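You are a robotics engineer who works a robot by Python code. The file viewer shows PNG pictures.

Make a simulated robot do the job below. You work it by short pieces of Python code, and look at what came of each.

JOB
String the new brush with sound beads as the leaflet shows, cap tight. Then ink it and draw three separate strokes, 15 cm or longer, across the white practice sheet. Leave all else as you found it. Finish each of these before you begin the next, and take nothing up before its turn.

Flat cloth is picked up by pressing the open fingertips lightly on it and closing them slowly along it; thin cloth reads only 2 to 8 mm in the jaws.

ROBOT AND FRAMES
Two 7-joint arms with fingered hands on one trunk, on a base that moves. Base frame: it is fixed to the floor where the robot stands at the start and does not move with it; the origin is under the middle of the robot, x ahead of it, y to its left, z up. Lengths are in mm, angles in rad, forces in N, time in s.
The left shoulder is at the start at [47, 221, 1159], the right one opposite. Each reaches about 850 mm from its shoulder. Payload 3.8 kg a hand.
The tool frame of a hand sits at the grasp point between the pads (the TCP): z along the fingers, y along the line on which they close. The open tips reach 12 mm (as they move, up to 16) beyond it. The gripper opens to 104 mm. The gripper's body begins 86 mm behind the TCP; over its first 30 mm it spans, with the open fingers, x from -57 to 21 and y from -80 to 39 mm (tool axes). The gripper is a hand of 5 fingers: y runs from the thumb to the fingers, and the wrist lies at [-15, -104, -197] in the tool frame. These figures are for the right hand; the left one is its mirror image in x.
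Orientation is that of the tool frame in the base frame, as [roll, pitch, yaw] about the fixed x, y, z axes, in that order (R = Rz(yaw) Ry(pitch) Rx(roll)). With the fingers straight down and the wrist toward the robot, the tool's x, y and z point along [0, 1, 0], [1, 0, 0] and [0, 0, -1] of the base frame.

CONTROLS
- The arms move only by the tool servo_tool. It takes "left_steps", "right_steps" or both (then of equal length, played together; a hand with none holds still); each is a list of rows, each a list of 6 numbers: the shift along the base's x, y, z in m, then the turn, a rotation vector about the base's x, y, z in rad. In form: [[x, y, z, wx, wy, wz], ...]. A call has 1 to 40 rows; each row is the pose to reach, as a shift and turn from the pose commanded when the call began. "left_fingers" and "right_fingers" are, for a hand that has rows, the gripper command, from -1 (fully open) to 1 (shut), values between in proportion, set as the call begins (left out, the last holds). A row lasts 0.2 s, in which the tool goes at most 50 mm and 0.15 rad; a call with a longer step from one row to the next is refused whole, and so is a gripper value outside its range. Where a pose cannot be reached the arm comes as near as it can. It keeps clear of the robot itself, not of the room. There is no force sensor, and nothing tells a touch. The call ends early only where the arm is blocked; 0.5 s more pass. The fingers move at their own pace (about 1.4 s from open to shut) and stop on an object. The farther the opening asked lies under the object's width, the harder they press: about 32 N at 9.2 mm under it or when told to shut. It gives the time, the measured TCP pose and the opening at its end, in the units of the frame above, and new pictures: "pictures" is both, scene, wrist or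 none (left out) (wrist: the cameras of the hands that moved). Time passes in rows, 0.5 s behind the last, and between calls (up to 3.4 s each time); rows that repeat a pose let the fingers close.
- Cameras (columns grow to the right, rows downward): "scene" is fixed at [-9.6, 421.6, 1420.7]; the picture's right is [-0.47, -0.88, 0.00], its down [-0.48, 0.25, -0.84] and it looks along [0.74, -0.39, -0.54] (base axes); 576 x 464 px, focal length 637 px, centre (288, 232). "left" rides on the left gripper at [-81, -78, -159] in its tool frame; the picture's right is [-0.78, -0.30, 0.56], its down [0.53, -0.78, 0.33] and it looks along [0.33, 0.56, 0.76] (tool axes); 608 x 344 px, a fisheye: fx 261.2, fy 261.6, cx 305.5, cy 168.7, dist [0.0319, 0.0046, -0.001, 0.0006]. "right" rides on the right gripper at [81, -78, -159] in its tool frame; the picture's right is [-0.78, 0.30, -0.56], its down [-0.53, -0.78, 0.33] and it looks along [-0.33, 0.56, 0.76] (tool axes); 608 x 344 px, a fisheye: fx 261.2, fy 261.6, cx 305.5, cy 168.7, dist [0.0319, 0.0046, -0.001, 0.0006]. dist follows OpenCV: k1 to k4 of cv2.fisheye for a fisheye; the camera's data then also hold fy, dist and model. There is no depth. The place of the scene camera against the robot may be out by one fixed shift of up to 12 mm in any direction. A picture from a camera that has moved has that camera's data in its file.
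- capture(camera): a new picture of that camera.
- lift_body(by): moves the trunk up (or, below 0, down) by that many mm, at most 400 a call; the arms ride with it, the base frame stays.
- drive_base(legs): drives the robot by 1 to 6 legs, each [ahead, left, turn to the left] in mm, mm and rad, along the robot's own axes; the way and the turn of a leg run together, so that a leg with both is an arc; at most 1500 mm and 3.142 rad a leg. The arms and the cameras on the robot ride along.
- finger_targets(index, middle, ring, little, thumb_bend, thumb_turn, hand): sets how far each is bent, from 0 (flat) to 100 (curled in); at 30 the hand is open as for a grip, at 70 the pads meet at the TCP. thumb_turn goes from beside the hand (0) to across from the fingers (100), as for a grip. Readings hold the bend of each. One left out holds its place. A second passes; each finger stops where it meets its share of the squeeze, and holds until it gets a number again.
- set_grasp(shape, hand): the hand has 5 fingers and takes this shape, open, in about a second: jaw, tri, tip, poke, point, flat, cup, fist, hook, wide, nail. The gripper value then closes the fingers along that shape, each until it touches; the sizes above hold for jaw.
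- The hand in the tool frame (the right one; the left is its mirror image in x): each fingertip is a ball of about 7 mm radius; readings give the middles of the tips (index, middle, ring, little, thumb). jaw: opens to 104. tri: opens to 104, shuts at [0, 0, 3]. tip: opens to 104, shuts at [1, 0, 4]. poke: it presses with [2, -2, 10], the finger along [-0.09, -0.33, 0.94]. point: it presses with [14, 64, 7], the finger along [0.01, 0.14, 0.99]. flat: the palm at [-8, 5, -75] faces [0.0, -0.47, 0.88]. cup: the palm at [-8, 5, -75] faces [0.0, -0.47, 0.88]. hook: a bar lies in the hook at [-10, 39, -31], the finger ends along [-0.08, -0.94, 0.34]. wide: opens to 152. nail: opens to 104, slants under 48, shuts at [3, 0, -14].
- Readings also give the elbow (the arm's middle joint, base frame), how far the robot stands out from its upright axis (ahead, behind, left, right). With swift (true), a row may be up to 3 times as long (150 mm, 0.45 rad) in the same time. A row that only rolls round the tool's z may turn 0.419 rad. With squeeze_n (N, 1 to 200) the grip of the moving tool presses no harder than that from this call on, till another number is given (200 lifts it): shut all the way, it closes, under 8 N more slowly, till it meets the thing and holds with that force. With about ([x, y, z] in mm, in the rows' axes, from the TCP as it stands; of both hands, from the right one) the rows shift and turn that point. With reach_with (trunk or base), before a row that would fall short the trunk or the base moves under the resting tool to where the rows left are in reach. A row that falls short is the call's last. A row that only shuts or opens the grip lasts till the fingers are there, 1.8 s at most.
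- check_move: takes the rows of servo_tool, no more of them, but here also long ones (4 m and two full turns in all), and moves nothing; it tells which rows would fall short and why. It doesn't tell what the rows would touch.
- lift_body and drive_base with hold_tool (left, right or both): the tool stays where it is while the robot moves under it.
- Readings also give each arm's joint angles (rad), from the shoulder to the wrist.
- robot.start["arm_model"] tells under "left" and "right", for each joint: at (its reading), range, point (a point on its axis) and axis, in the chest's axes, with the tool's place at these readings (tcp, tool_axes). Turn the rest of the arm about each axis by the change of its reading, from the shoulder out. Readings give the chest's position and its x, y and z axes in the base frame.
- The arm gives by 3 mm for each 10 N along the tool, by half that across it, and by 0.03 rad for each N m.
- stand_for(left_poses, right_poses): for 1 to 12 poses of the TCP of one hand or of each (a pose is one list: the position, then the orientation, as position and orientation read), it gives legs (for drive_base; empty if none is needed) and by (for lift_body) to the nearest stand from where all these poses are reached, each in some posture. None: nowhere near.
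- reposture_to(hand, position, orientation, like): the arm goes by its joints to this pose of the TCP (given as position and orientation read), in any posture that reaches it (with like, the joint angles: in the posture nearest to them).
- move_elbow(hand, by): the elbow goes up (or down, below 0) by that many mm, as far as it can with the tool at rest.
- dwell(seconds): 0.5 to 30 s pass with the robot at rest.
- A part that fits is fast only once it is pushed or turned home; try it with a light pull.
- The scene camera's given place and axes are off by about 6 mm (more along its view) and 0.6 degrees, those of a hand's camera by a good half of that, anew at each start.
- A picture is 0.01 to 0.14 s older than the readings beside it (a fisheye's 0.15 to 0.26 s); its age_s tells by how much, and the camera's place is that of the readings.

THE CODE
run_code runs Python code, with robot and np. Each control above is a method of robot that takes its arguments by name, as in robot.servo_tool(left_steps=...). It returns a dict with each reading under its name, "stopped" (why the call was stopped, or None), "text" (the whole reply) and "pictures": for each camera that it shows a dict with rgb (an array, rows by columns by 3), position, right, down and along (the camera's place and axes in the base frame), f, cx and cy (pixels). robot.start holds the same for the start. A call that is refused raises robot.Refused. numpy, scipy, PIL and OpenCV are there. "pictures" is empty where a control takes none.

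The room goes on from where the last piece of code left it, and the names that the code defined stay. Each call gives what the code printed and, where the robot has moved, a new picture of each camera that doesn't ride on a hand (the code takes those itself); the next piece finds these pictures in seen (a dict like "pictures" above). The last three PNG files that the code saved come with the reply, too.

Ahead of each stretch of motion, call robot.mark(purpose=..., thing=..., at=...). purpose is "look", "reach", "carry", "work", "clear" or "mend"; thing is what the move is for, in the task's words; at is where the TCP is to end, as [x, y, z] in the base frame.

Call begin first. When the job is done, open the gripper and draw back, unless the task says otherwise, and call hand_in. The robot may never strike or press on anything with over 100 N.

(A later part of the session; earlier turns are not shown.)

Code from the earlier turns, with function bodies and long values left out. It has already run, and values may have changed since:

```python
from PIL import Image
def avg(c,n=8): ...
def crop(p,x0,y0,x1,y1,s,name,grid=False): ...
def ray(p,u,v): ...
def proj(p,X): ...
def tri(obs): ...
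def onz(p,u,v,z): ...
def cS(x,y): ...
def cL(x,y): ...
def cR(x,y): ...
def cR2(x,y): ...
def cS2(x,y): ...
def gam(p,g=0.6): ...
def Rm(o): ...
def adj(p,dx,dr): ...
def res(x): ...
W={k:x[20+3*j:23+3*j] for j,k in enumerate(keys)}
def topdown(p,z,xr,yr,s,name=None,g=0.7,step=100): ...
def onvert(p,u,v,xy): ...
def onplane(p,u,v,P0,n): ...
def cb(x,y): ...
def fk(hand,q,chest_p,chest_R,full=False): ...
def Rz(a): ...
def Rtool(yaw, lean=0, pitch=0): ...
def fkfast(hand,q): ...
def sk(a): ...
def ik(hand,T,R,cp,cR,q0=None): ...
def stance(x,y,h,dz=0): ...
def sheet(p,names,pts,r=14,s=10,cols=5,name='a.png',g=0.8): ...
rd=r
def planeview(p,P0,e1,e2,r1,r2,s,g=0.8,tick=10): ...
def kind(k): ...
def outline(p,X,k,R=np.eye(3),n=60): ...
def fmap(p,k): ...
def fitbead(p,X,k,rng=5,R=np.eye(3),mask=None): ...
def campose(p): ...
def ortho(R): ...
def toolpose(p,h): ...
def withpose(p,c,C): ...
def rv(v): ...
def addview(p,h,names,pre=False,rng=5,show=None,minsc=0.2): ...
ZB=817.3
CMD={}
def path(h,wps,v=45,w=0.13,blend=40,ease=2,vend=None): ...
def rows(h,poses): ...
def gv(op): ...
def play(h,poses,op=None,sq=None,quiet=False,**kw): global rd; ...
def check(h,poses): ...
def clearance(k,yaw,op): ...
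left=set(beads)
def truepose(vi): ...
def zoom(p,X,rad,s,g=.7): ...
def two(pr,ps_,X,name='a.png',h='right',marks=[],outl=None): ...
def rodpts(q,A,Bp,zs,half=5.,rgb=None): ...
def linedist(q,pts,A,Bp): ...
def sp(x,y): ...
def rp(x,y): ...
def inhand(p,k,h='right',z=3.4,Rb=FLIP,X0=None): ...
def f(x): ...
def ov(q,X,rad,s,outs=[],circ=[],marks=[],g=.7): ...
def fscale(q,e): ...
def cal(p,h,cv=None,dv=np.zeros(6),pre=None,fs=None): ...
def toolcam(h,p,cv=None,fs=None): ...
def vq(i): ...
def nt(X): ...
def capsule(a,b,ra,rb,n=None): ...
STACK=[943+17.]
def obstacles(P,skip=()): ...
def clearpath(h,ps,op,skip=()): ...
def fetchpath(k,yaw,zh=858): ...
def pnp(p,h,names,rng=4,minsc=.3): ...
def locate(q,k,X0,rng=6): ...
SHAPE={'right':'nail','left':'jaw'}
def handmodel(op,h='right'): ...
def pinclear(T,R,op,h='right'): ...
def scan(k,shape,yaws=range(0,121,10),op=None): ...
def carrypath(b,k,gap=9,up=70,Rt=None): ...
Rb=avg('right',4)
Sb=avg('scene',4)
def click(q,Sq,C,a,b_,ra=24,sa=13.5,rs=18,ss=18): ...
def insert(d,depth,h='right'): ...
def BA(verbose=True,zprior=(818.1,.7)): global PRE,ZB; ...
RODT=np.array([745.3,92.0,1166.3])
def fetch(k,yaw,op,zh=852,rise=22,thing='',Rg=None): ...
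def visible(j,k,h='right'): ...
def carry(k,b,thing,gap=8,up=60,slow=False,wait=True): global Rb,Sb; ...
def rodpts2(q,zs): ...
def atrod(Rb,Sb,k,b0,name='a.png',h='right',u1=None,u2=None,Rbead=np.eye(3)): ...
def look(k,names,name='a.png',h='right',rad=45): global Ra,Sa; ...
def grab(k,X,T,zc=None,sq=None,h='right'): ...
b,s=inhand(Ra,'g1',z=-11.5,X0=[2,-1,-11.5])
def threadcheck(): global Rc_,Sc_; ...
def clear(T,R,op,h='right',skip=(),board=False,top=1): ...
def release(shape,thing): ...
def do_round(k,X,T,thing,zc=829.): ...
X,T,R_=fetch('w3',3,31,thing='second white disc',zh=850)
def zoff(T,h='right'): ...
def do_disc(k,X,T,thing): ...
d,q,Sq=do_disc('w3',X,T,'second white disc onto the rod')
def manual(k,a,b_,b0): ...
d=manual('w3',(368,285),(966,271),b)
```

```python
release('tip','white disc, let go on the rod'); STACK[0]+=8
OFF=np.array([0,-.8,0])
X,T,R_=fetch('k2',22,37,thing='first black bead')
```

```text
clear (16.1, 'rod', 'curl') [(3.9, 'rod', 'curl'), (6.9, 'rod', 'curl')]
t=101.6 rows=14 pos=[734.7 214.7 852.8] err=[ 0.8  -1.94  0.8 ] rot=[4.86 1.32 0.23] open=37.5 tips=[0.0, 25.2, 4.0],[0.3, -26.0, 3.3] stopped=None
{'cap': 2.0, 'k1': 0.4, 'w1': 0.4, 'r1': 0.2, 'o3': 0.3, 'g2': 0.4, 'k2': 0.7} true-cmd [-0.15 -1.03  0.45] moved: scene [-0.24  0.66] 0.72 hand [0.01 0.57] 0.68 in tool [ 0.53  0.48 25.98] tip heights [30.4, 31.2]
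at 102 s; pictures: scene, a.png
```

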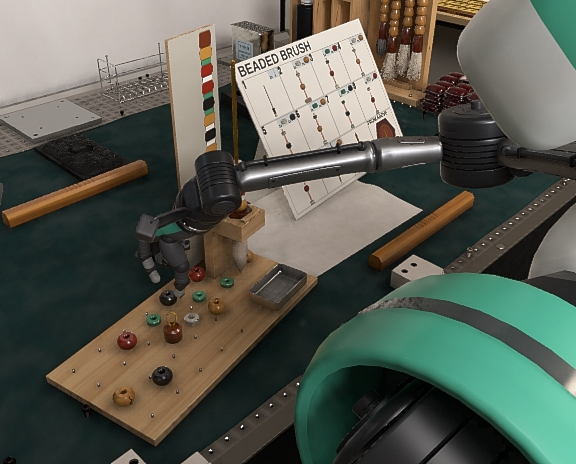

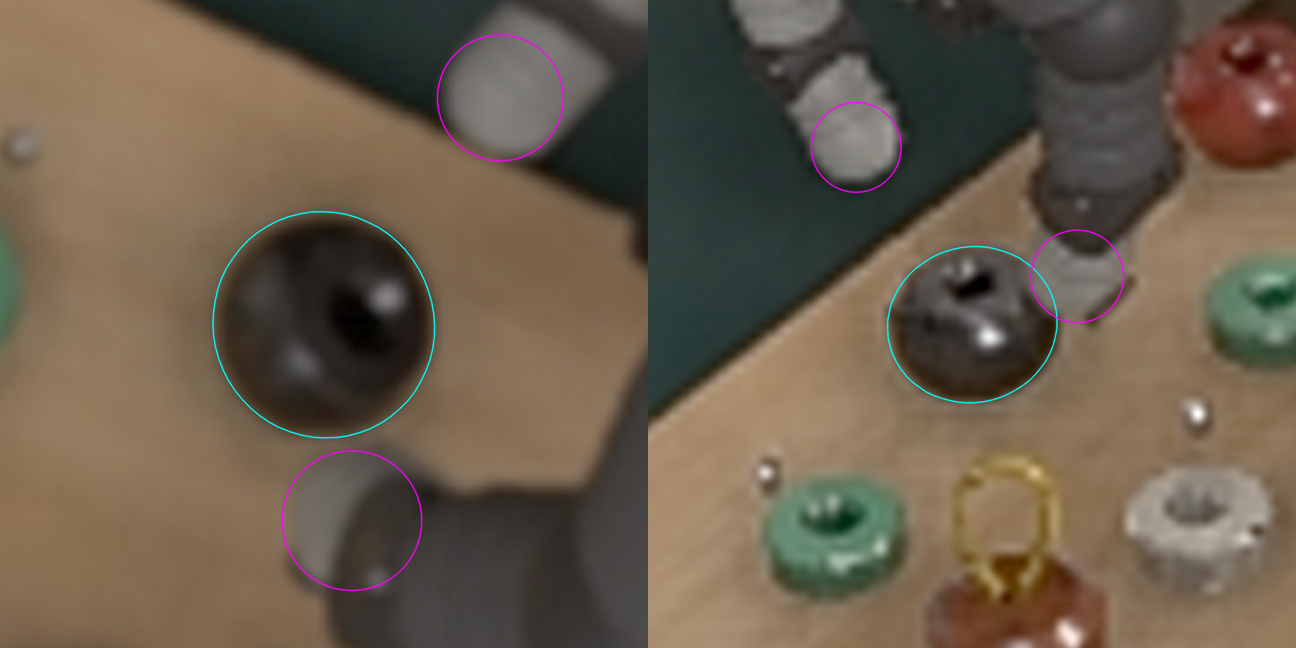

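```python
OFFR=np.array([1.,-1.6,0.])
d,q,Sq=do_round('k2',X,T,'first black bead onto the rod',zc=829-.75*zoff(T))
```

```text
t=104.4 rows=1 pos=[737.1 215.6 828.6] err=[ 2.58 -2.03  0.04] rot=[3.93 0.95 1.23] open=24.6 tips=[-0.4, 19.6, 2.8],[0.1, -18.2, 2.6] stopped=None
[-0.95  3.39  4.5 ] 0.5715697377056077
clear (20.6, 'strip', 'palm')
t=108.2 rows=18 pos=[ 742.8   90.9 1189. ] err=[ 1.41 -0.71  1.7 ] rot=[-1.1  -0.38 -2.46] open=24.5 tips=[0.1, 18.9, 3.9],[0.0, -17.9, 1.7] stopped=None
true-cmd [-1.02 -2.   -0.23] rod lean [-0.15 -0.35] bead-rod [-2.75 -0.36 17.94] in tool [-0.49  2.59  2.83] err [0.   0.08] [-0.11  0.04] scores 0.68 0.83 9 14 12
at 108 s; pictures: scene, a.png
```

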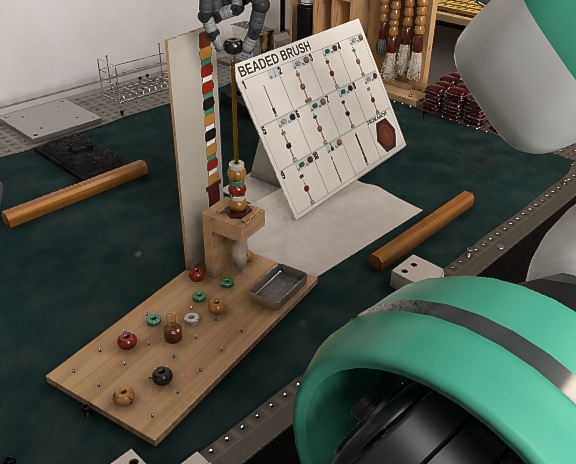

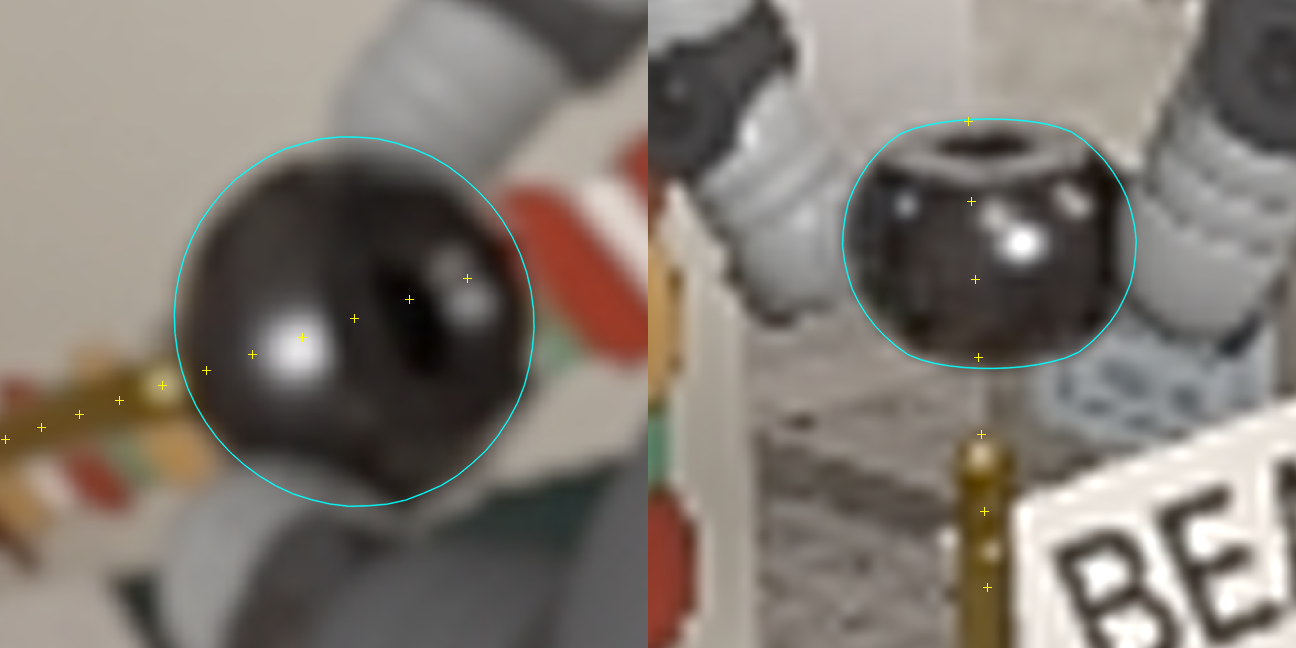

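```python
insert([1.9,.9],d[2]+14); threadcheck()
```

```text
t=109.8 rows=6 pos=[ 744.5   90.6 1157.9] err=[ 1.21 -1.91  2.54] rot=[-1.1  -0.38 -2.46] open=24.5 tips=[0.1, 18.9, 3.9],[0.0, -17.9, 1.7] stopped=None
at 110 s; pictures: scene, a.png
```

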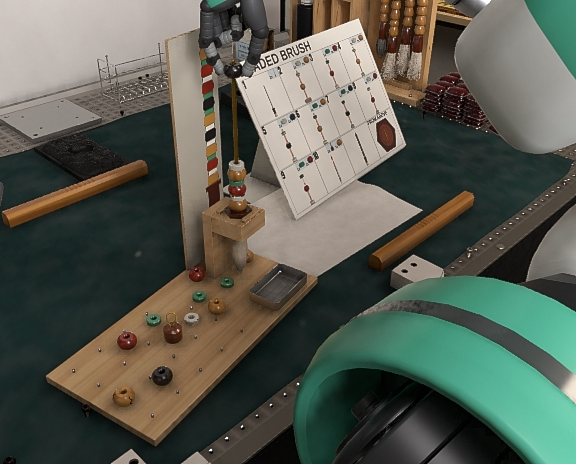

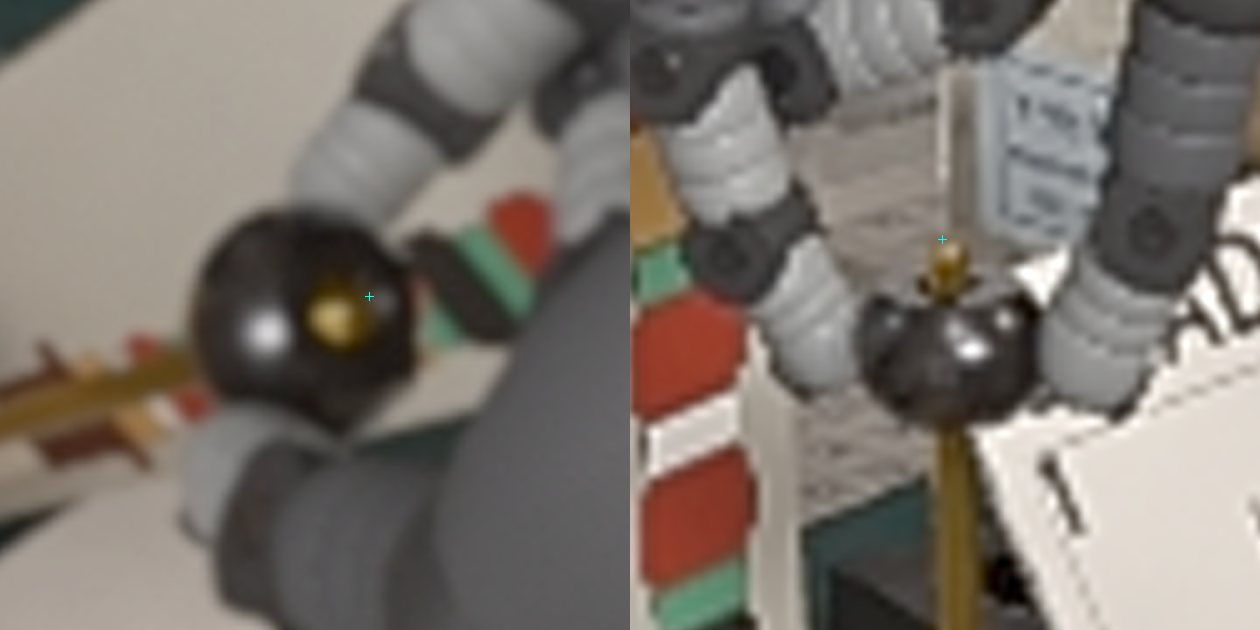

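```python
release('nail','black bead, let go on the rod'); STACK[0]+=17
X,T,R_=fetch('w1',29,31,thing='third white disc',zh=850)
```

```text
clear (19.2, 'w1', 'thumb') [(13.6, 'rod', 'curl'), (17.5, 'rod', 'curl')]
t=114.4 rows=15 pos=[678.  197.4 829.2] err=[-0.99 -2.5  -3.  ] rot=[ 4.48  4.3  -0.94] open=30.5 tips=[1.7, 22.5, -13.0],[2.2, -23.6, -15.2] stopped=None
{'cap': 0.5, 'k1': 0.3, 'r1': 0.0, 'oX': 0.2, 'g2': 0.2, 'w1': 0.2} true-cmd [-2.63 -1.6   0.17] moved: scene [-0.91 -0.  ] 0.51 hand [-0.01  0.06] 0.46 in tool [ 1.12  2.71 10.4 ] tip heights [27.4, 29.6]
at 114 s; pictures: scene, a.png
```

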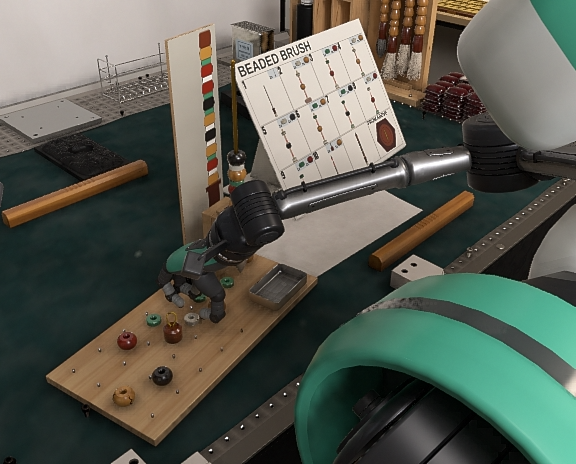

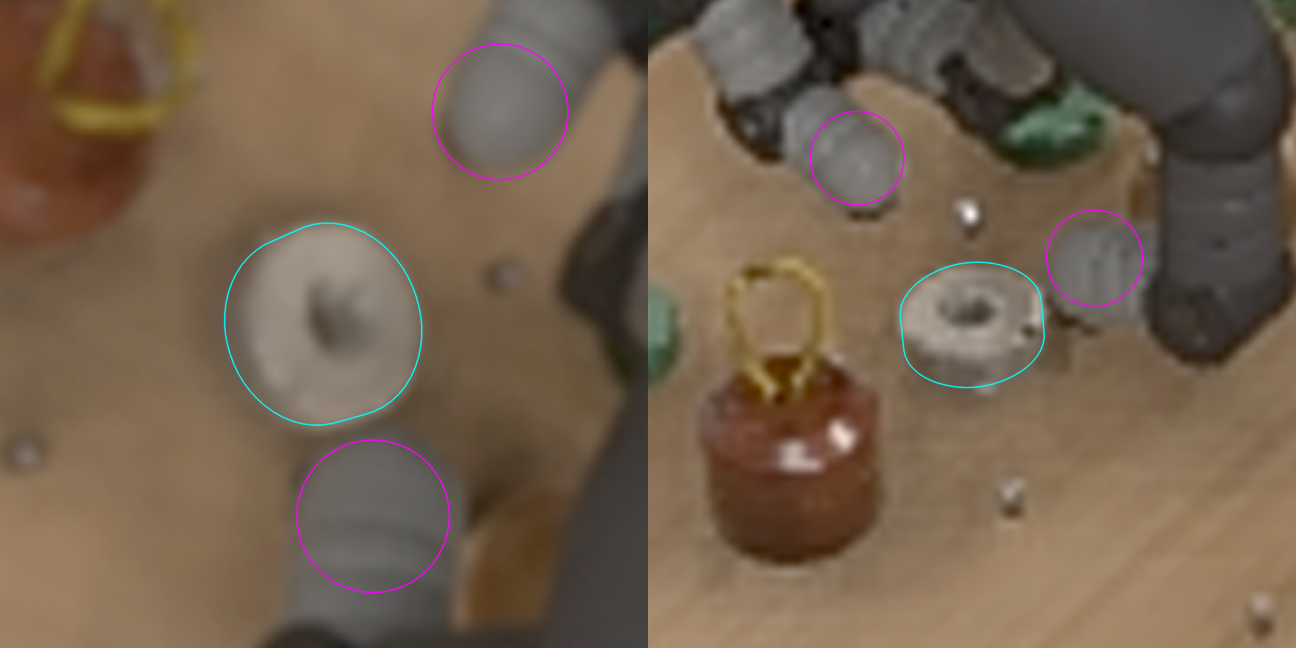

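```python
OFFR=np.array([.3,-1.7,0.])
d,q,Sq=do_disc('w1',X,T,'third white disc onto the rod')
Image.fromarray(np.hstack([ov(q,RODT+[0,0,10],24,13.5),ov(Sq,RODT+[0,0,10],18,18)])).save('b.png')
```

```text
t=117.7 rows=1 pos=[684.6 199.3 812.8] err=[ 2.05 -1.41  1.68] rot=[ 6.41  2.87 -0.94] open=15.3 tips=[3.0, 15.0, -11.9],[3.4, -16.7, -14.9] stopped=None
[  2.09  -0.7  -10.  ] 0.2967209839064788
clear (16.4, 'g2', 'index')
t=122.3 rows=18 pos=[ 748.3   94.  1165.1] err=[ 0.82  1.08 -3.2 ] rot=[-1.48 -2.68 -3.46] open=15.0 tips=[2.9, 13.1, -12.8],[3.4, -16.7, -14.9] stopped=None
true-cmd [-0.59 -0.13 -1.98] rod lean [-0.36 -0.13] bead-rod [-0.55  1.7  10.01] in tool [ 2.43 -1.01 -9.98] err [ 4.91 -0.79] [ 1.76 -3.23] scores 0.15 0.13 8 19 12
at 122 s; pictures: scene, a.png, b.png
```

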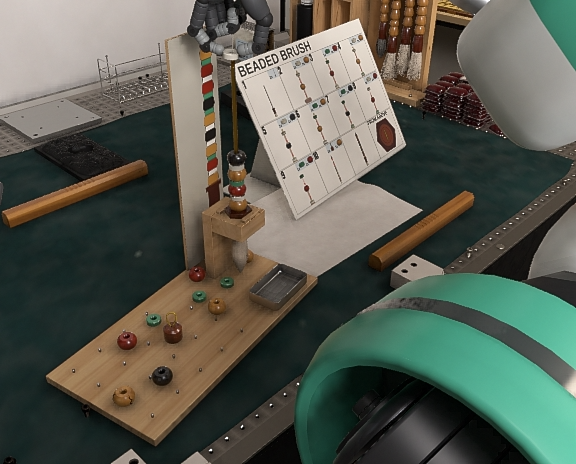

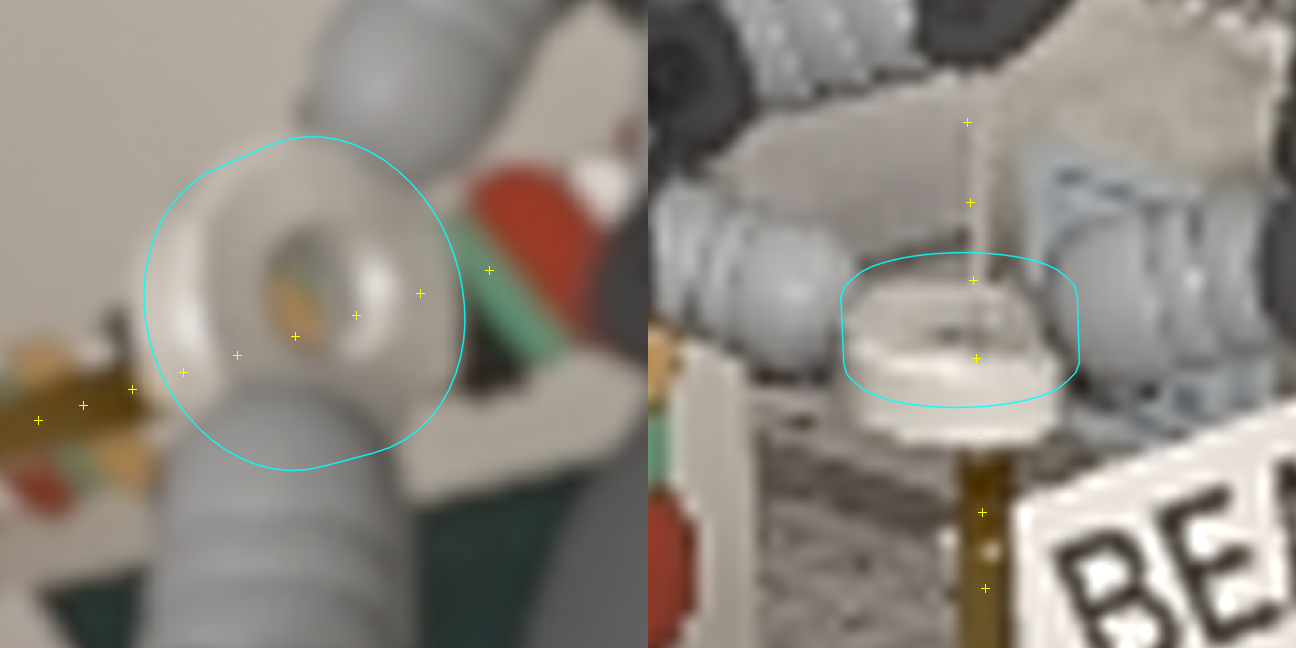

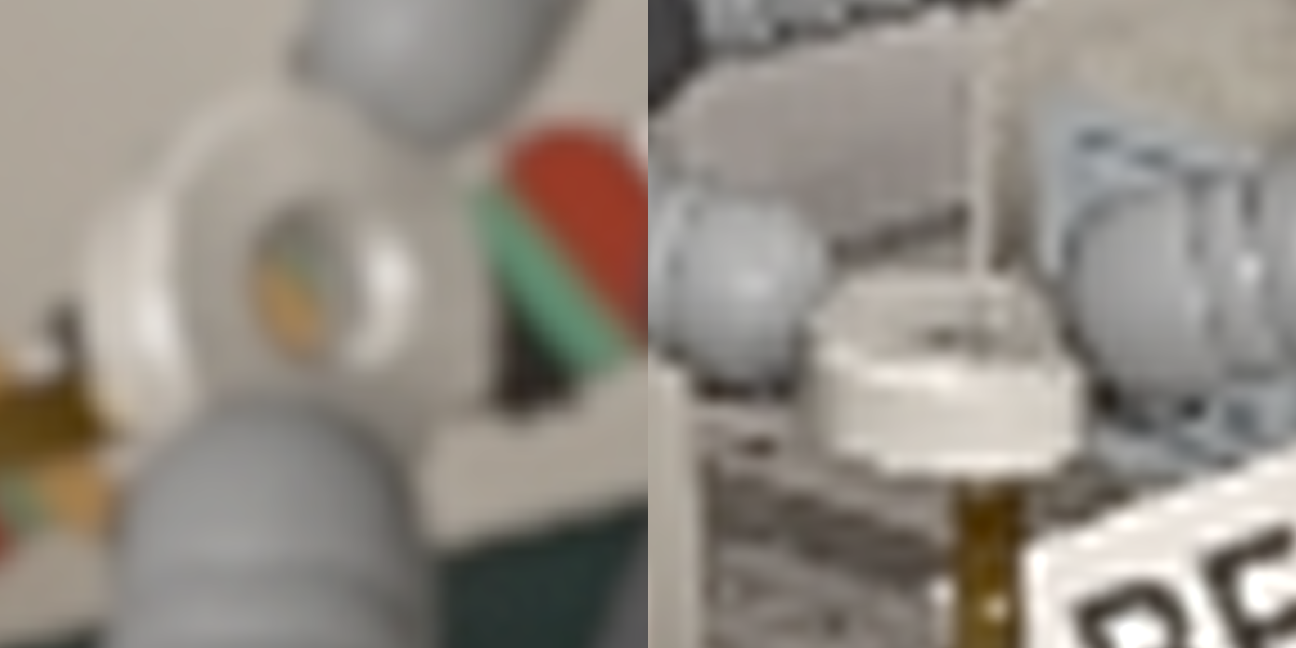

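```python
d=manual('w1',(296,286),(948,372),np.array([2.4,-1,-8.5]))
assert np.hypot(*d[:2])<4
H0,R=CMD['right']; c=H0-np.r_[d[:2]*.85,0]
play('right',[(c-[0,0,z],R) for z in(.5,3,7,12,d[2]+11)]); threadcheck()
```

```text
true-cmd [-1.02 -0.31 -2.8 ] rod lean [-0.25 -0.22] bead-rod [0.3  2.38 6.96] in tool [ 1.86  0.48 -7.75] err [-0.08  0.11] [-0.12 -0.11] scores 9 9 8 19 12
t=123.7 rows=5 pos=[ 748.2   89.7 1150. ] err=[ 0.97 -1.2  -0.34] rot=[-0.19 -1.15 -3.46] open=15.0 tips=[2.9, 13.1, -12.8],[3.4, -16.7, -14.9] stopped=None
at 124 s; pictures: scene, b.png, a.png
```

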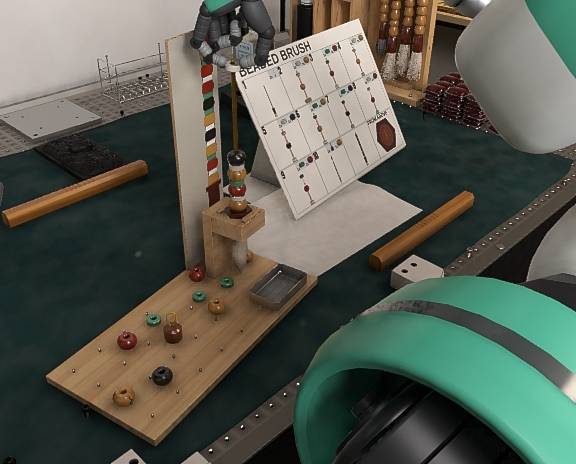

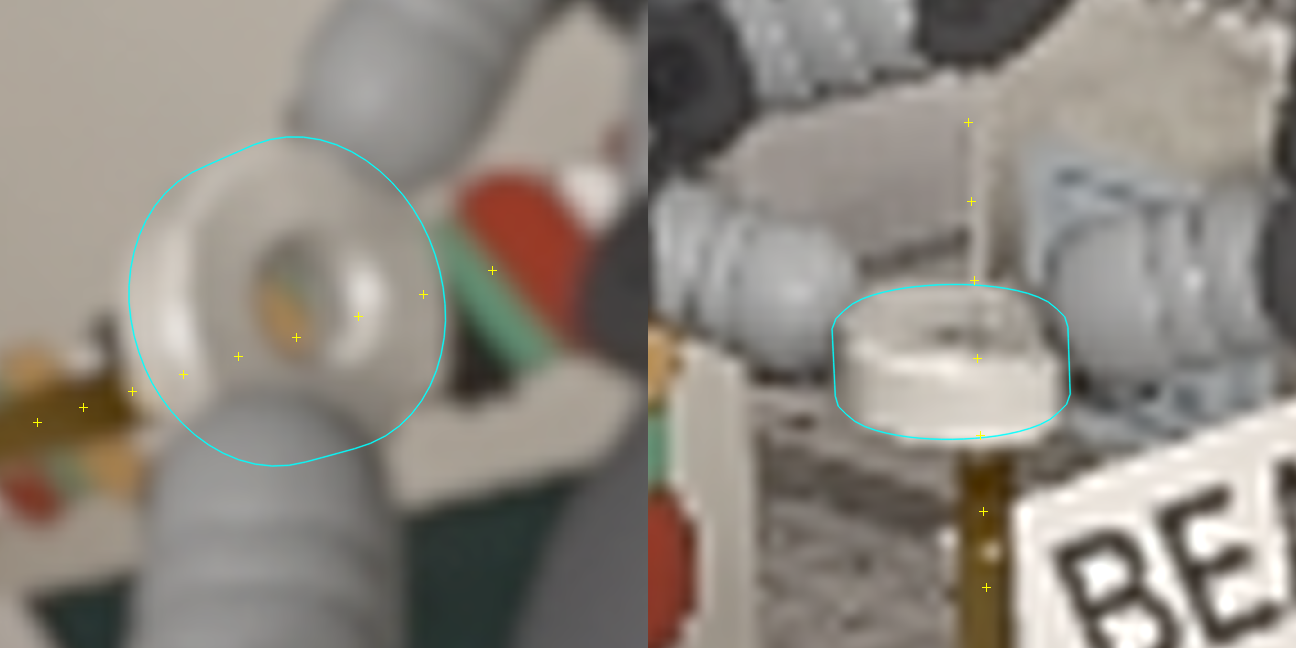

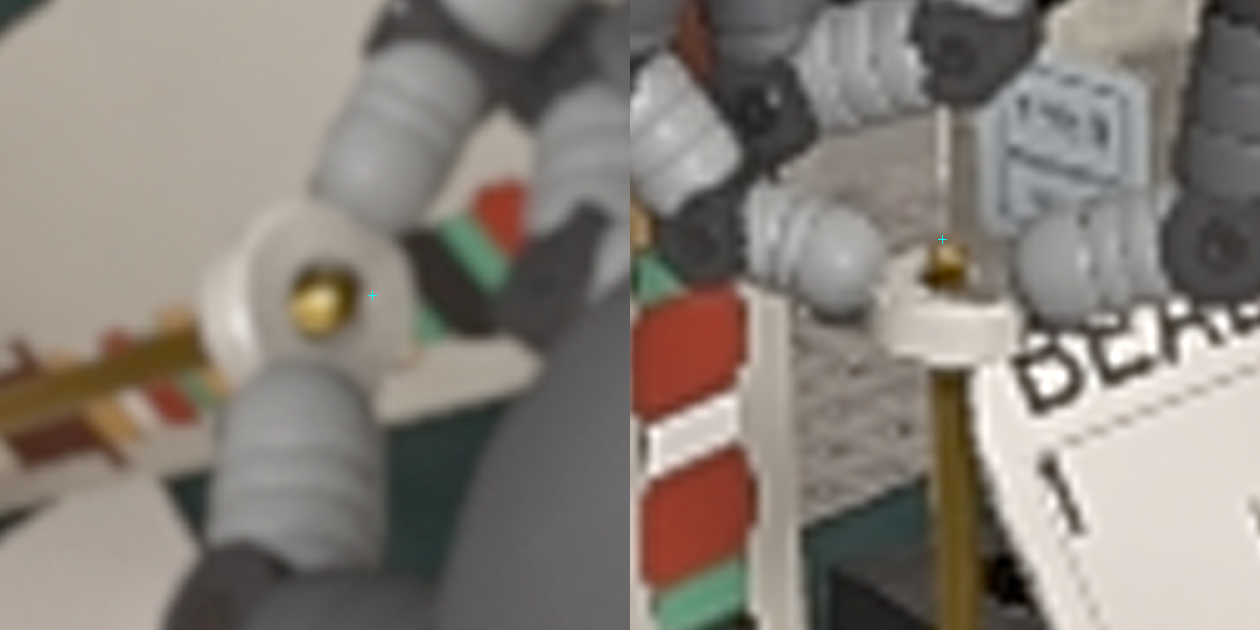

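```python
STACK[0]+=8
def evalgrasp(k,yaw,lean,pitch,shape,h='right',op=None,X=None):
    old=SHAPE[h]; SHAPE[h]=shape; op=op or (30 if kind(k)=='disc' else 35); X=W[k] if X is None else X
    R=Rtool(yaw,lean,pitch); sx=1 if h=='right' else -1
    G=np.r_[X[:2],ZB+(7.5 if shape=='nail' else 8.5)]-R@(np.array([2.2*sx,0,-14.6]) if shape=='nail' else np.array([0,0,3.4]))
    c=min(clear(G,R,op,h,skip=(k,)),clear(G,R,op-10,h,skip=(k,)))
    A,nm=handmodel(op,h); P=A[:,:3]@R.T+G; m=~np.isin(nm,['index','thumb']); bd=(P[m,2]-A[m,3]-ZB).min()
    pc=pinclear(G,R,op,h); SHAPE[h]=old
    return min(c[0],bd,pc+3),c,round(bd),pc
def search(k,shape,h,yaws,leans,pitches=(0,),n=5,**kw):
    out=[(evalgrasp(k,y,l,p,shape,h,**kw),y,l,p) for y in yaws for l in leans for p in pitches]
    out.sort(key=lambda a:-a[0][0]+.04*abs(a[2])); print(k,shape,h)
    for o in out[:n]: print('   ',o[1:],o[0][1:])
sv=set(left)
search('o3','tip','right',range(-20,101,10),range(0,41,10)); left.discard('o3')
search('g3','nail','right',range(-40,81,10),range(0,41,10)); left.discard('g3'); left.discard('k1')
search('g4','nail','right',range(-70,81,10),range(0,46,15)); left.discard('g4')
search('r3','tip','right',range(-70,121,10),range(-30,46,15))
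search('r3','tip','left',range(-90,81,10),range(-45,46,15)); left.discard('r3')
search('o4','tip','right',range(-50,141,10),range(-45,46,15))
search('o4','tip','left',range(-50,141,10),range(-45,46,15))
left.update(sv)
```

```text
o3 tip right
    (80, 20, 0) ((16.2, 'tin', 'thumb'), 37, 11.0)
    (80, 30, 0) ((17.5, 'tin', 'thumb'), 36, 11.0)
    (90, 40, 0) ((14.2, 'tin', 'thumb'), 34, 14.7)
    (80, 40, 0) ((16.5, 'cap', 'index'), 34, 11.0)
    (90, 30, 0) ((13.4, 'tin', 'thumb'), 36, 14.7)
g3 nail right
    (40, 30, 0) ((23.3, 'r3', 'index'), 21, 22.4)
    (50, 30, 0) ((20.9, 'tin', 'thumb'), 21, 23.1)
    (40, 40, 0) ((23.2, 'r3', 'index'), 20, 19.3)
    (50, 40, 0) ((21.3, 'tin', 'thumb'), 20, 23.2)
    (30, 30, 0) ((19.0, 'r3', 'index'), 21, 16.4)
g4 nail right
    (80, 45, 0) ((-1.9, 'block', 'palm'), 20, 27.7)
    (70, 45, 0) ((-3.6, 'tin', 'thumb'), 20, 29.3)
    (60, 45, 0) ((-6.2, 'tin', 'thumb'), 20, 31.1)
    (50, 45, 0) ((-7.9, 'tin', 'thumb'), 20, 33.7)
    (40, 45, 0) ((-10.0, 'post', 'curl'), 20, 37.4)
r3 tip right
    (30, 45, 0) ((1.9, 'strip', 'index'), 32, 36.2)
    (40, 45, 0) ((1.8, 'post', 'thumb'), 32, 39.1)
    (20, 45, 0) ((-1.7, 'strip', 'index'), 32, 33.7)
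    (50, 30, 0) ((-2.3, 'post', 'thumb'), 36, 57.2)
    (50, 45, 0) ((-2.3, 'post', 'thumb'), 32, 43.2)
r3 tip left
    (30, 30, 0) ((1.9, 'strip', 'index'), 24, 41.9)
    (40, 30, 0) ((1.8, 'post', 'thumb'), 24, 33.6)
    (30, 45, 0) ((1.9, 'strip', 'index'), 8, 30.8)
    (40, 45, 0) ((1.8, 'post', 'thumb'), 8, 23.2)
    (20, 30, 0) ((-2.0, 'strip', 'index'), 24, 42.3)
o4 tip right
    (0, -30, 0) ((9.2, 'post', 'index'), 24, 125.3)
    (-10, -45, 0) ((10.9, 'hair', 'thumb'), 8, 121.5)
    (0, -45, 0) ((9.2, 'post', 'index'), 8, 125.3)
    (-20, -45, 0) ((6.8, 'hair', 'thumb'), 8, 118.1)
    (10, -30, 0) ((6.0, 'post', 'index'), 24, 129.4)
o4 tip left
    (-10, -45, 0) ((10.9, 'hair', 'thumb'), 32, 121.5)
    (0, -45, 0) ((9.2, 'post', 'index'), 32, 125.3)
    (-20, -45, 0) ((6.8, 'hair', 'thumb'), 32, 118.1)
    (10, -45, 0) ((6.0, 'post', 'index'), 32, 129.4)
    (20, -45, 0) ((2.7, 'post', 'index'), 32, 133.6)
at 124 s; pictures: none, as the robot has not moved
```

```python
for y,l in [(50,10),(50,15),(50,20),(60,15),(60,20),(70,20)]: print(y,l,evalgrasp('o3',y,l,0,'tip'))
def inhand(p,k,h='right',X0=(0,0,4.5),z=None):
    q=toolcam(h,p); R=CMD[h][1]; X0=np.array(X0,float); X=X0.copy()
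    for it in range(2):
        uv,s=fitbead(q,X,k,4 if it==0 else 1,R=R.T); X=onplane(q,*uv,X0,R[2])
    return X,s
def do_round(k,X,T,thing,**kw):
    R=CMD['right'][1]
    r=grab(k,X,T,zc=825.6-(R@[0,-.5,3.4])[2]-.75*zoff(T)); Ra=avg('right',2); b,s=inhand(Ra,k,X0=(0,0,4.)); print(b,s)
    assert 19<r['right_opening']<27
    globals()['b']=b
    return carry(k,b,thing,**kw)
def do_disc(k,X,T,thing,**kw):
    R=CMD['right'][1]
    r=grab(k,X,T,zc=824.7-(R@[2.2,-.8,-14.6])[2]-.75*zoff(T)); Ra=avg('right',2); b0=np.array([2.2,-.5,-14.6])-5.5*R[2]; b,s=inhand(Ra,k,X0=b0); print(b,s)
    assert 13<r['right_opening']<=20.5
    if s<.3 or np.linalg.norm(b-b0)>3: b=b0
    globals()['b']=b
    return carry(k,b,thing,slow=True,gap=10,**kw)
release('tip','white disc, let go on the rod')
OFF=np.array([-.7,-1.,0])
X,T,R_=fetch('o3',60,36,thing='third amber bead',Rg=Rtool(60,20))
```

```text
50 10 (6.7, (6.7, 'g3', 'index'), 37, 5.2)
50 15 (6.7, (6.7, 'g3', 'index'), 37, 5.0)
50 20 (6.7, (6.7, 'g3', 'index'), 37, 4.8)
60 15 (8.6, (10.7, 'g3', 'index'), 37, 5.6)
60 20 (8.6, (10.7, 'g3', 'index'), 37, 5.6)
70 20 (11.1, (14.9, 'g3', 'index'), 37, 8.1)
clear (16.1, 'o3', 'thumb') [(10.2, 'rod', 'curl'), (13.3, 'rod', 'curl')]
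t=128.0 rows=14 pos=[680.9 159.6 851.5] err=[-0.9  -1.15 -0.29] rot=[ 1.52  1.51 -3.79] open=37.4 tips=[0.3, 25.2, 3.9],[-0.2, -25.6, 2.7] stopped=None
{'cap': 0.6, 'k1': 0.2, 'r1': 0.2, 'g2': 0.3, 'o3': 0.1} true-cmd [-2.97 -1.72  3.77] moved: scene [-0.41  0.56] 0.62 hand [-0.2   0.05] 0.5 in tool [ 7.36  1.72 28.26] tip heights [33.8, 35.1]
at 128 s; pictures: scene, a.png
```

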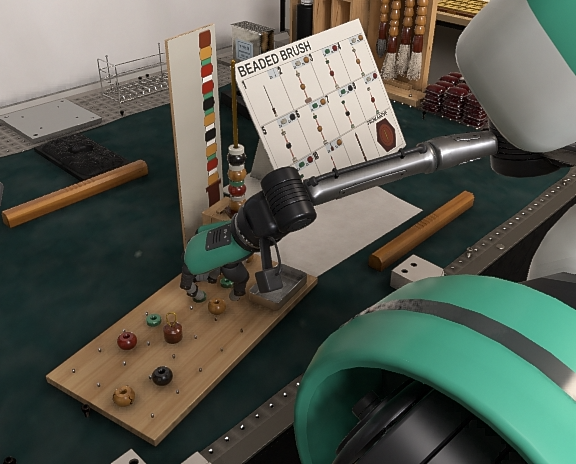

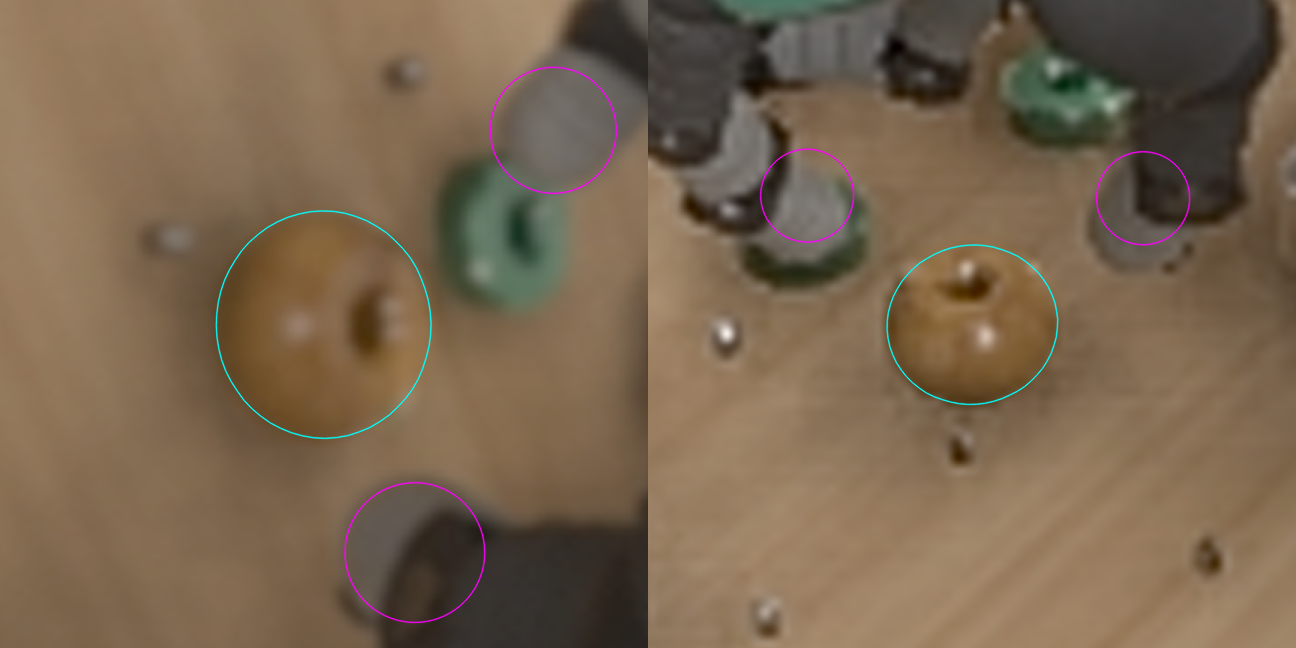

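```python
def zoff(T,h='right'):
    a=(T-CMD[h][0])[2]; r_=rd[h+'_position'][2]-CMD[h][0][2]; return .5*min(a,r_+1.5)+.5*r_
RT=Rtool(50,20); OFFR=np.array([-.3,-1.,-.5])
d,q,Sq=do_round('o3',X,T,'third amber bead onto the rod')
```

```text
t=130.1 rows=1 pos=[683.  161.7 828. ] err=[-1.12 -0.25 -0.45] rot=[ 5.47  2.68 -4.77] open=24.0 tips=[0.7, 21.1, 3.4],[0.5, -19.8, 3.4] stopped=None
[-0.39  0.86  4.14] 0.507251154556093
clear (12.4, 'g3', 'index')
t=133.6 rows=17 pos=[ 743.5   91.2 1188. ] err=[-0.18 -2.28  0.94] rot=[ 0.55 -1.68  0.08] open=22.8 tips=[0.4, 19.3, 3.8],[-0.1, -19.8, 3.7] stopped=None
true-cmd [-2.65 -2.65 -0.39] rod lean [-0.08 -0.52] bead-rod [-0.11 -1.11 16.63] in tool [-1.96  2.24  4.69] err [-0.28  0.27] [-0.45 -0.27] scores 0.53 0.77 8 18 12
at 134 s; pictures: scene, a.png
```

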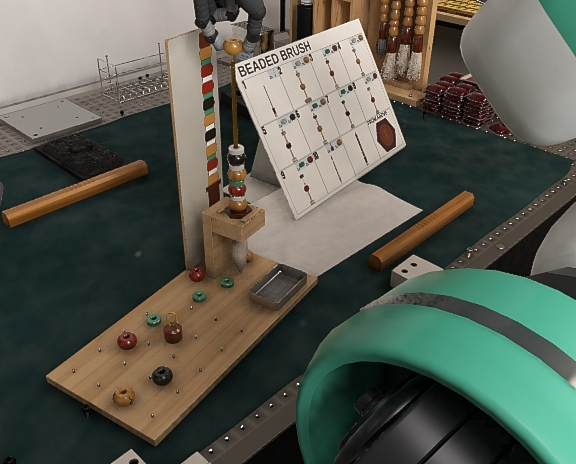

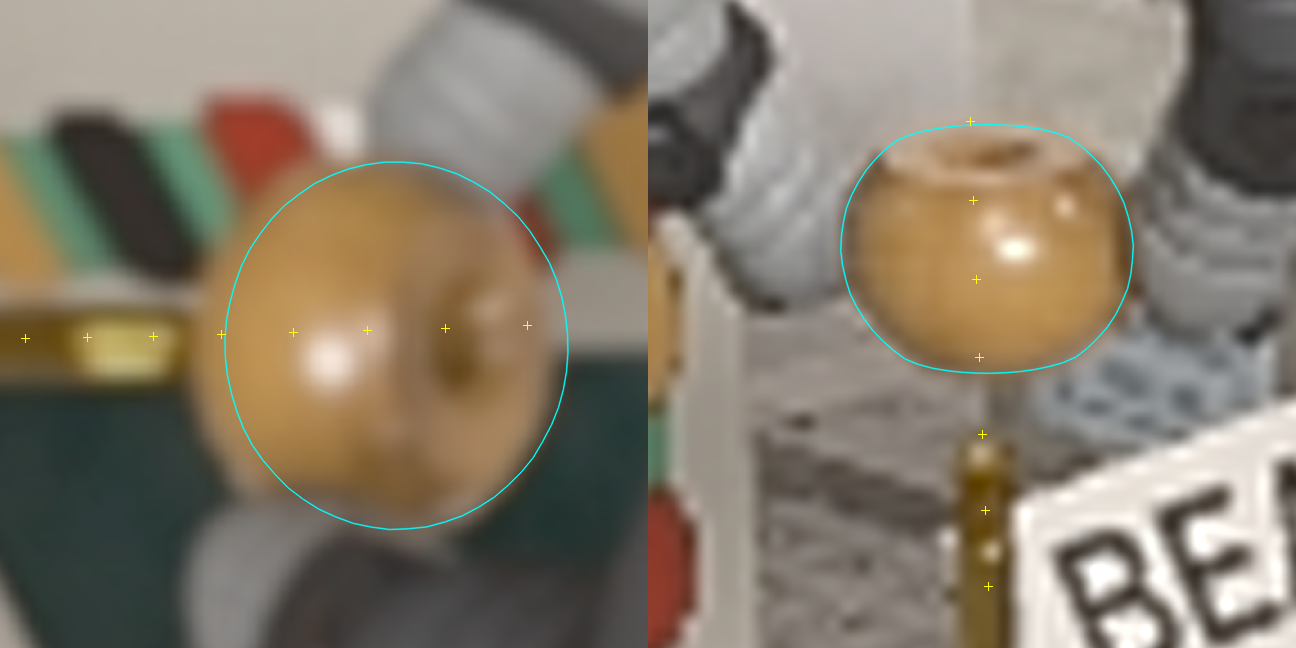

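```python
u1=proj(q,RODT+[0,0,10])+(np.array([376,346])-324)/10.8
d=atrod(Rb,Sb,'o3',b,name='b.png',u1=u1)[0]
insert([1.5,.5],d[2]+14); threadcheck()
sv=set(left)
for y,l in [(20,10),(30,10),(30,15),(40,15),(30,20),(40,20),(20,15),(25,12)]: print(y,l,evalgrasp('g3',y,l,0,'nail'))
```

```text
true-cmd [-2.3  -2.54  0.44] rod lean [-0.14 -0.43] bead-rod [-1.43 -0.95 16.82] in tool [-0.41  1.23  4.81] err [-0.12  0.14] [-0.18 -0.13] scores 9 0.77 8 18 12
t=135.1 rows=5 pos=[ 746.8   93.9 1156.6] err=[ 1.62 -0.08  0.36] rot=[-0.17 -1.07  0.74] open=22.8 tips=[0.4, 19.3, 3.8],[-0.1, -19.8, 3.7] stopped=None
20 10 (0.4, (0.4, 'post', 'curl'), 19, 12.3)
30 10 (4.7, (4.7, 'post', 'curl'), 19, 18.6)
30 15 (8.7, (8.7, 'post', 'curl'), 20, 18.2)
40 15 (11.3, (11.3, 'post', 'curl'), 20, 25.3)
30 20 (13.0, (13.0, 'post', 'curl'), 20, 17.9)
40 20 (15.2, (15.2, 'post', 'curl'), 20, 24.5)
20 15 (4.4, (4.4, 'post', 'curl'), 20, 12.0)
25 12 (4.0, (4.0, 'post', 'curl'), 19, 15.1)
at 135 s; pictures: scene, b.png, a.png
```

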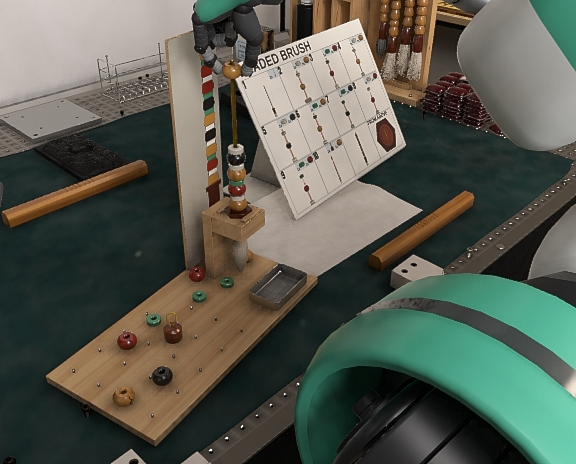

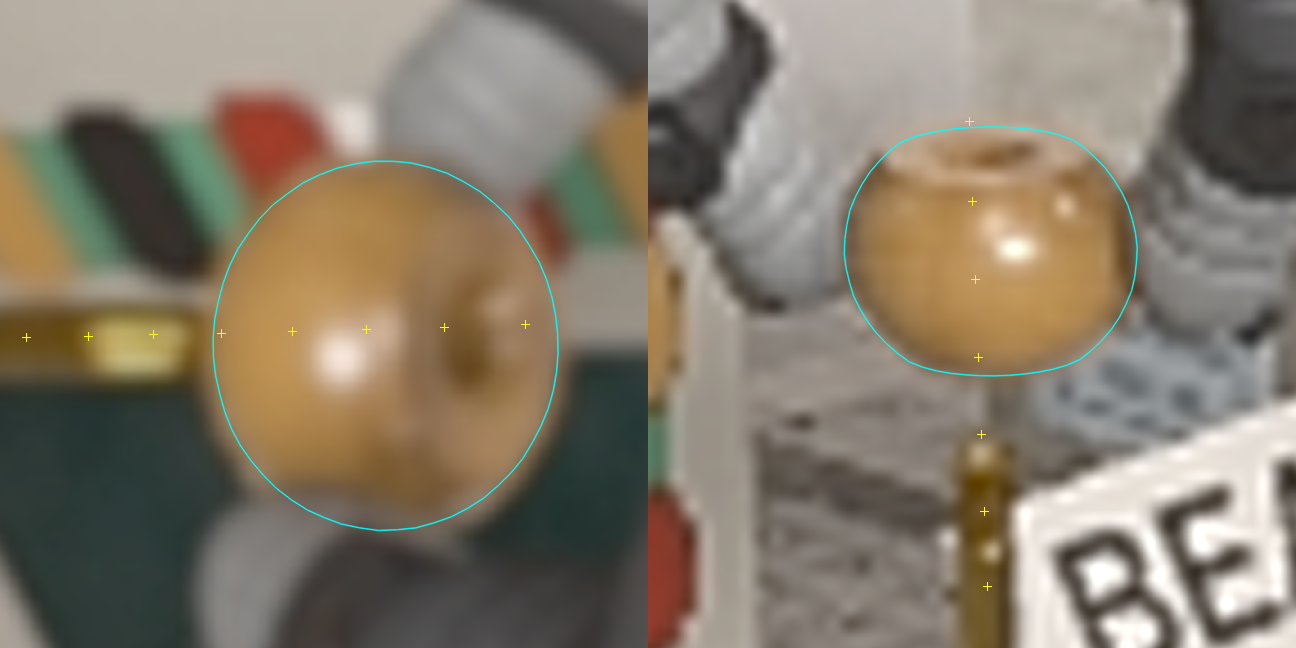

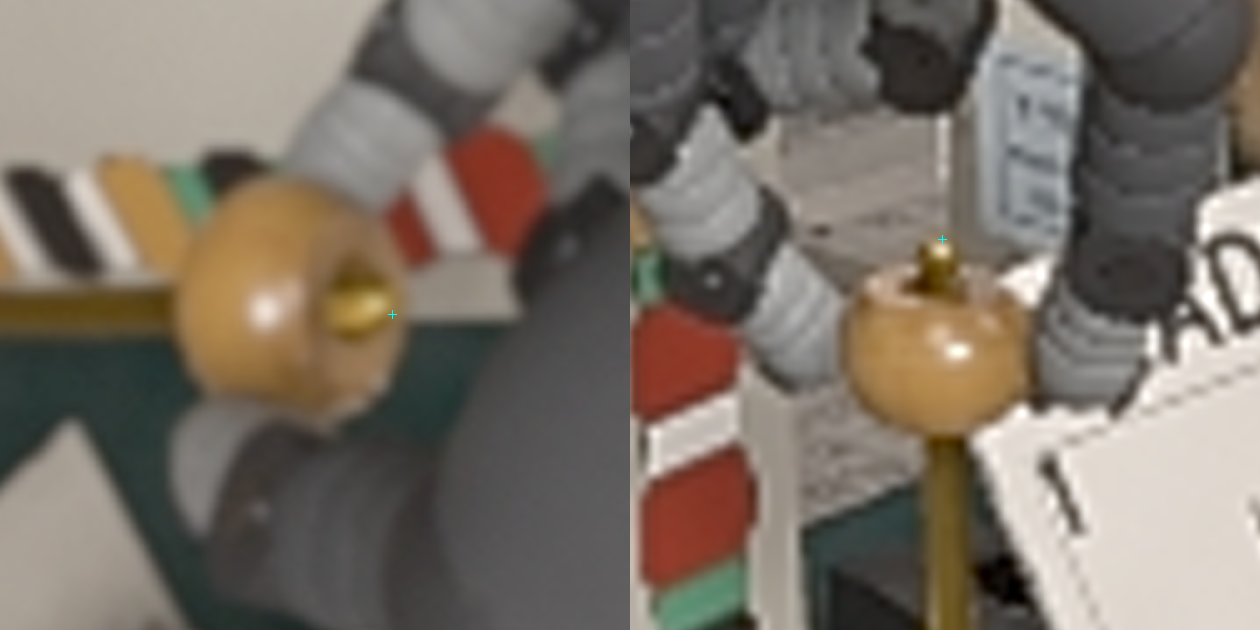

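```python
def fetch(k,yaw,op,zh=852,rise=22,thing='',Rg=None,via=None,dirn=None):
    R=Rtool(yaw) if Rg is None else Rg; tipm=np.array([2.2,-.8,-14.6]) if SHAPE['right']=='nail' else np.array([0,-.5,3.4])
    Hv=np.r_[W[k][:2]-OFF[:2],zh-3.4]-R@tipm; T0,R0_=CMD['right']
    e=np.array([-.766,.643,0]) if dirn is None else np.array(dirn,float)
    ps=[(T0+[0,0,4],R0_)]
    sv=CMD['right']; CMD['right']=list(ps[0])
    mid=[(T0+25*e+[0,0,rise],R0_),(T0+130*e+[0,0,rise-8],R0_)]+(via if via is not None else [(Hv+[0,0,75]+12*e,R)])
    ps+=path('right',mid+[(Hv+[0,0,7],R)],blend=[15,55]+[45]*(len(mid)-2)); CMD['right']=sv
    ps+=[(Hv+[0,0,1.5],R),(Hv,R),(Hv,R)]
    c=clearpath('right',ps,op+10); print('clear',min(c[2:]),c[:2]); assert min(c[2:])[0]>4
    ch=check('right',ps); assert ch.startswith('every'),ch
    robot.mark(purpose='reach',thing=thing,at=[*map(float,W[k][:2]),829.])
    play('right',ps,op=op)
    return look(k,[j for j in left if j!=k and j!='w4' and visible(j,k)])
release('nail','amber bead, let go on the rod'); STACK[0]+=17
OFF=np.array([-1.5,-1.2,0])
X,T,R_=fetch('g3',38,31,thing='second green disc',zh=850,Rg=Rtool(38,13))
```

```text
clear (9.8, 'post', 'curl') [(15.5, 'rod', 'curl'), (19.2, 'rod', 'thumb')]
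t=140.0 rows=17 pos=[728.2 167.7 833.3] err=[ 1.7  -1.36  0.43] rot=[ 1.85  0.71 -2.89] open=30.6 tips=[2.1, 21.8, -13.1],[2.2, -22.5, -15.0] stopped=None
{'cap': 0.3, 'k1': 0.1, 'r1': 0.1, 'g2': 0.2, 'g3': 0.2} true-cmd [-0.14  0.42 -0.69] moved: scene [-0.14 -0.  ] 0.65 hand [-0.22 -0.04] 0.6 in tool [ 7.21 -3.07  8.84] tip heights [26.5, 28.4]
at 140 s; pictures: scene, a.png
```

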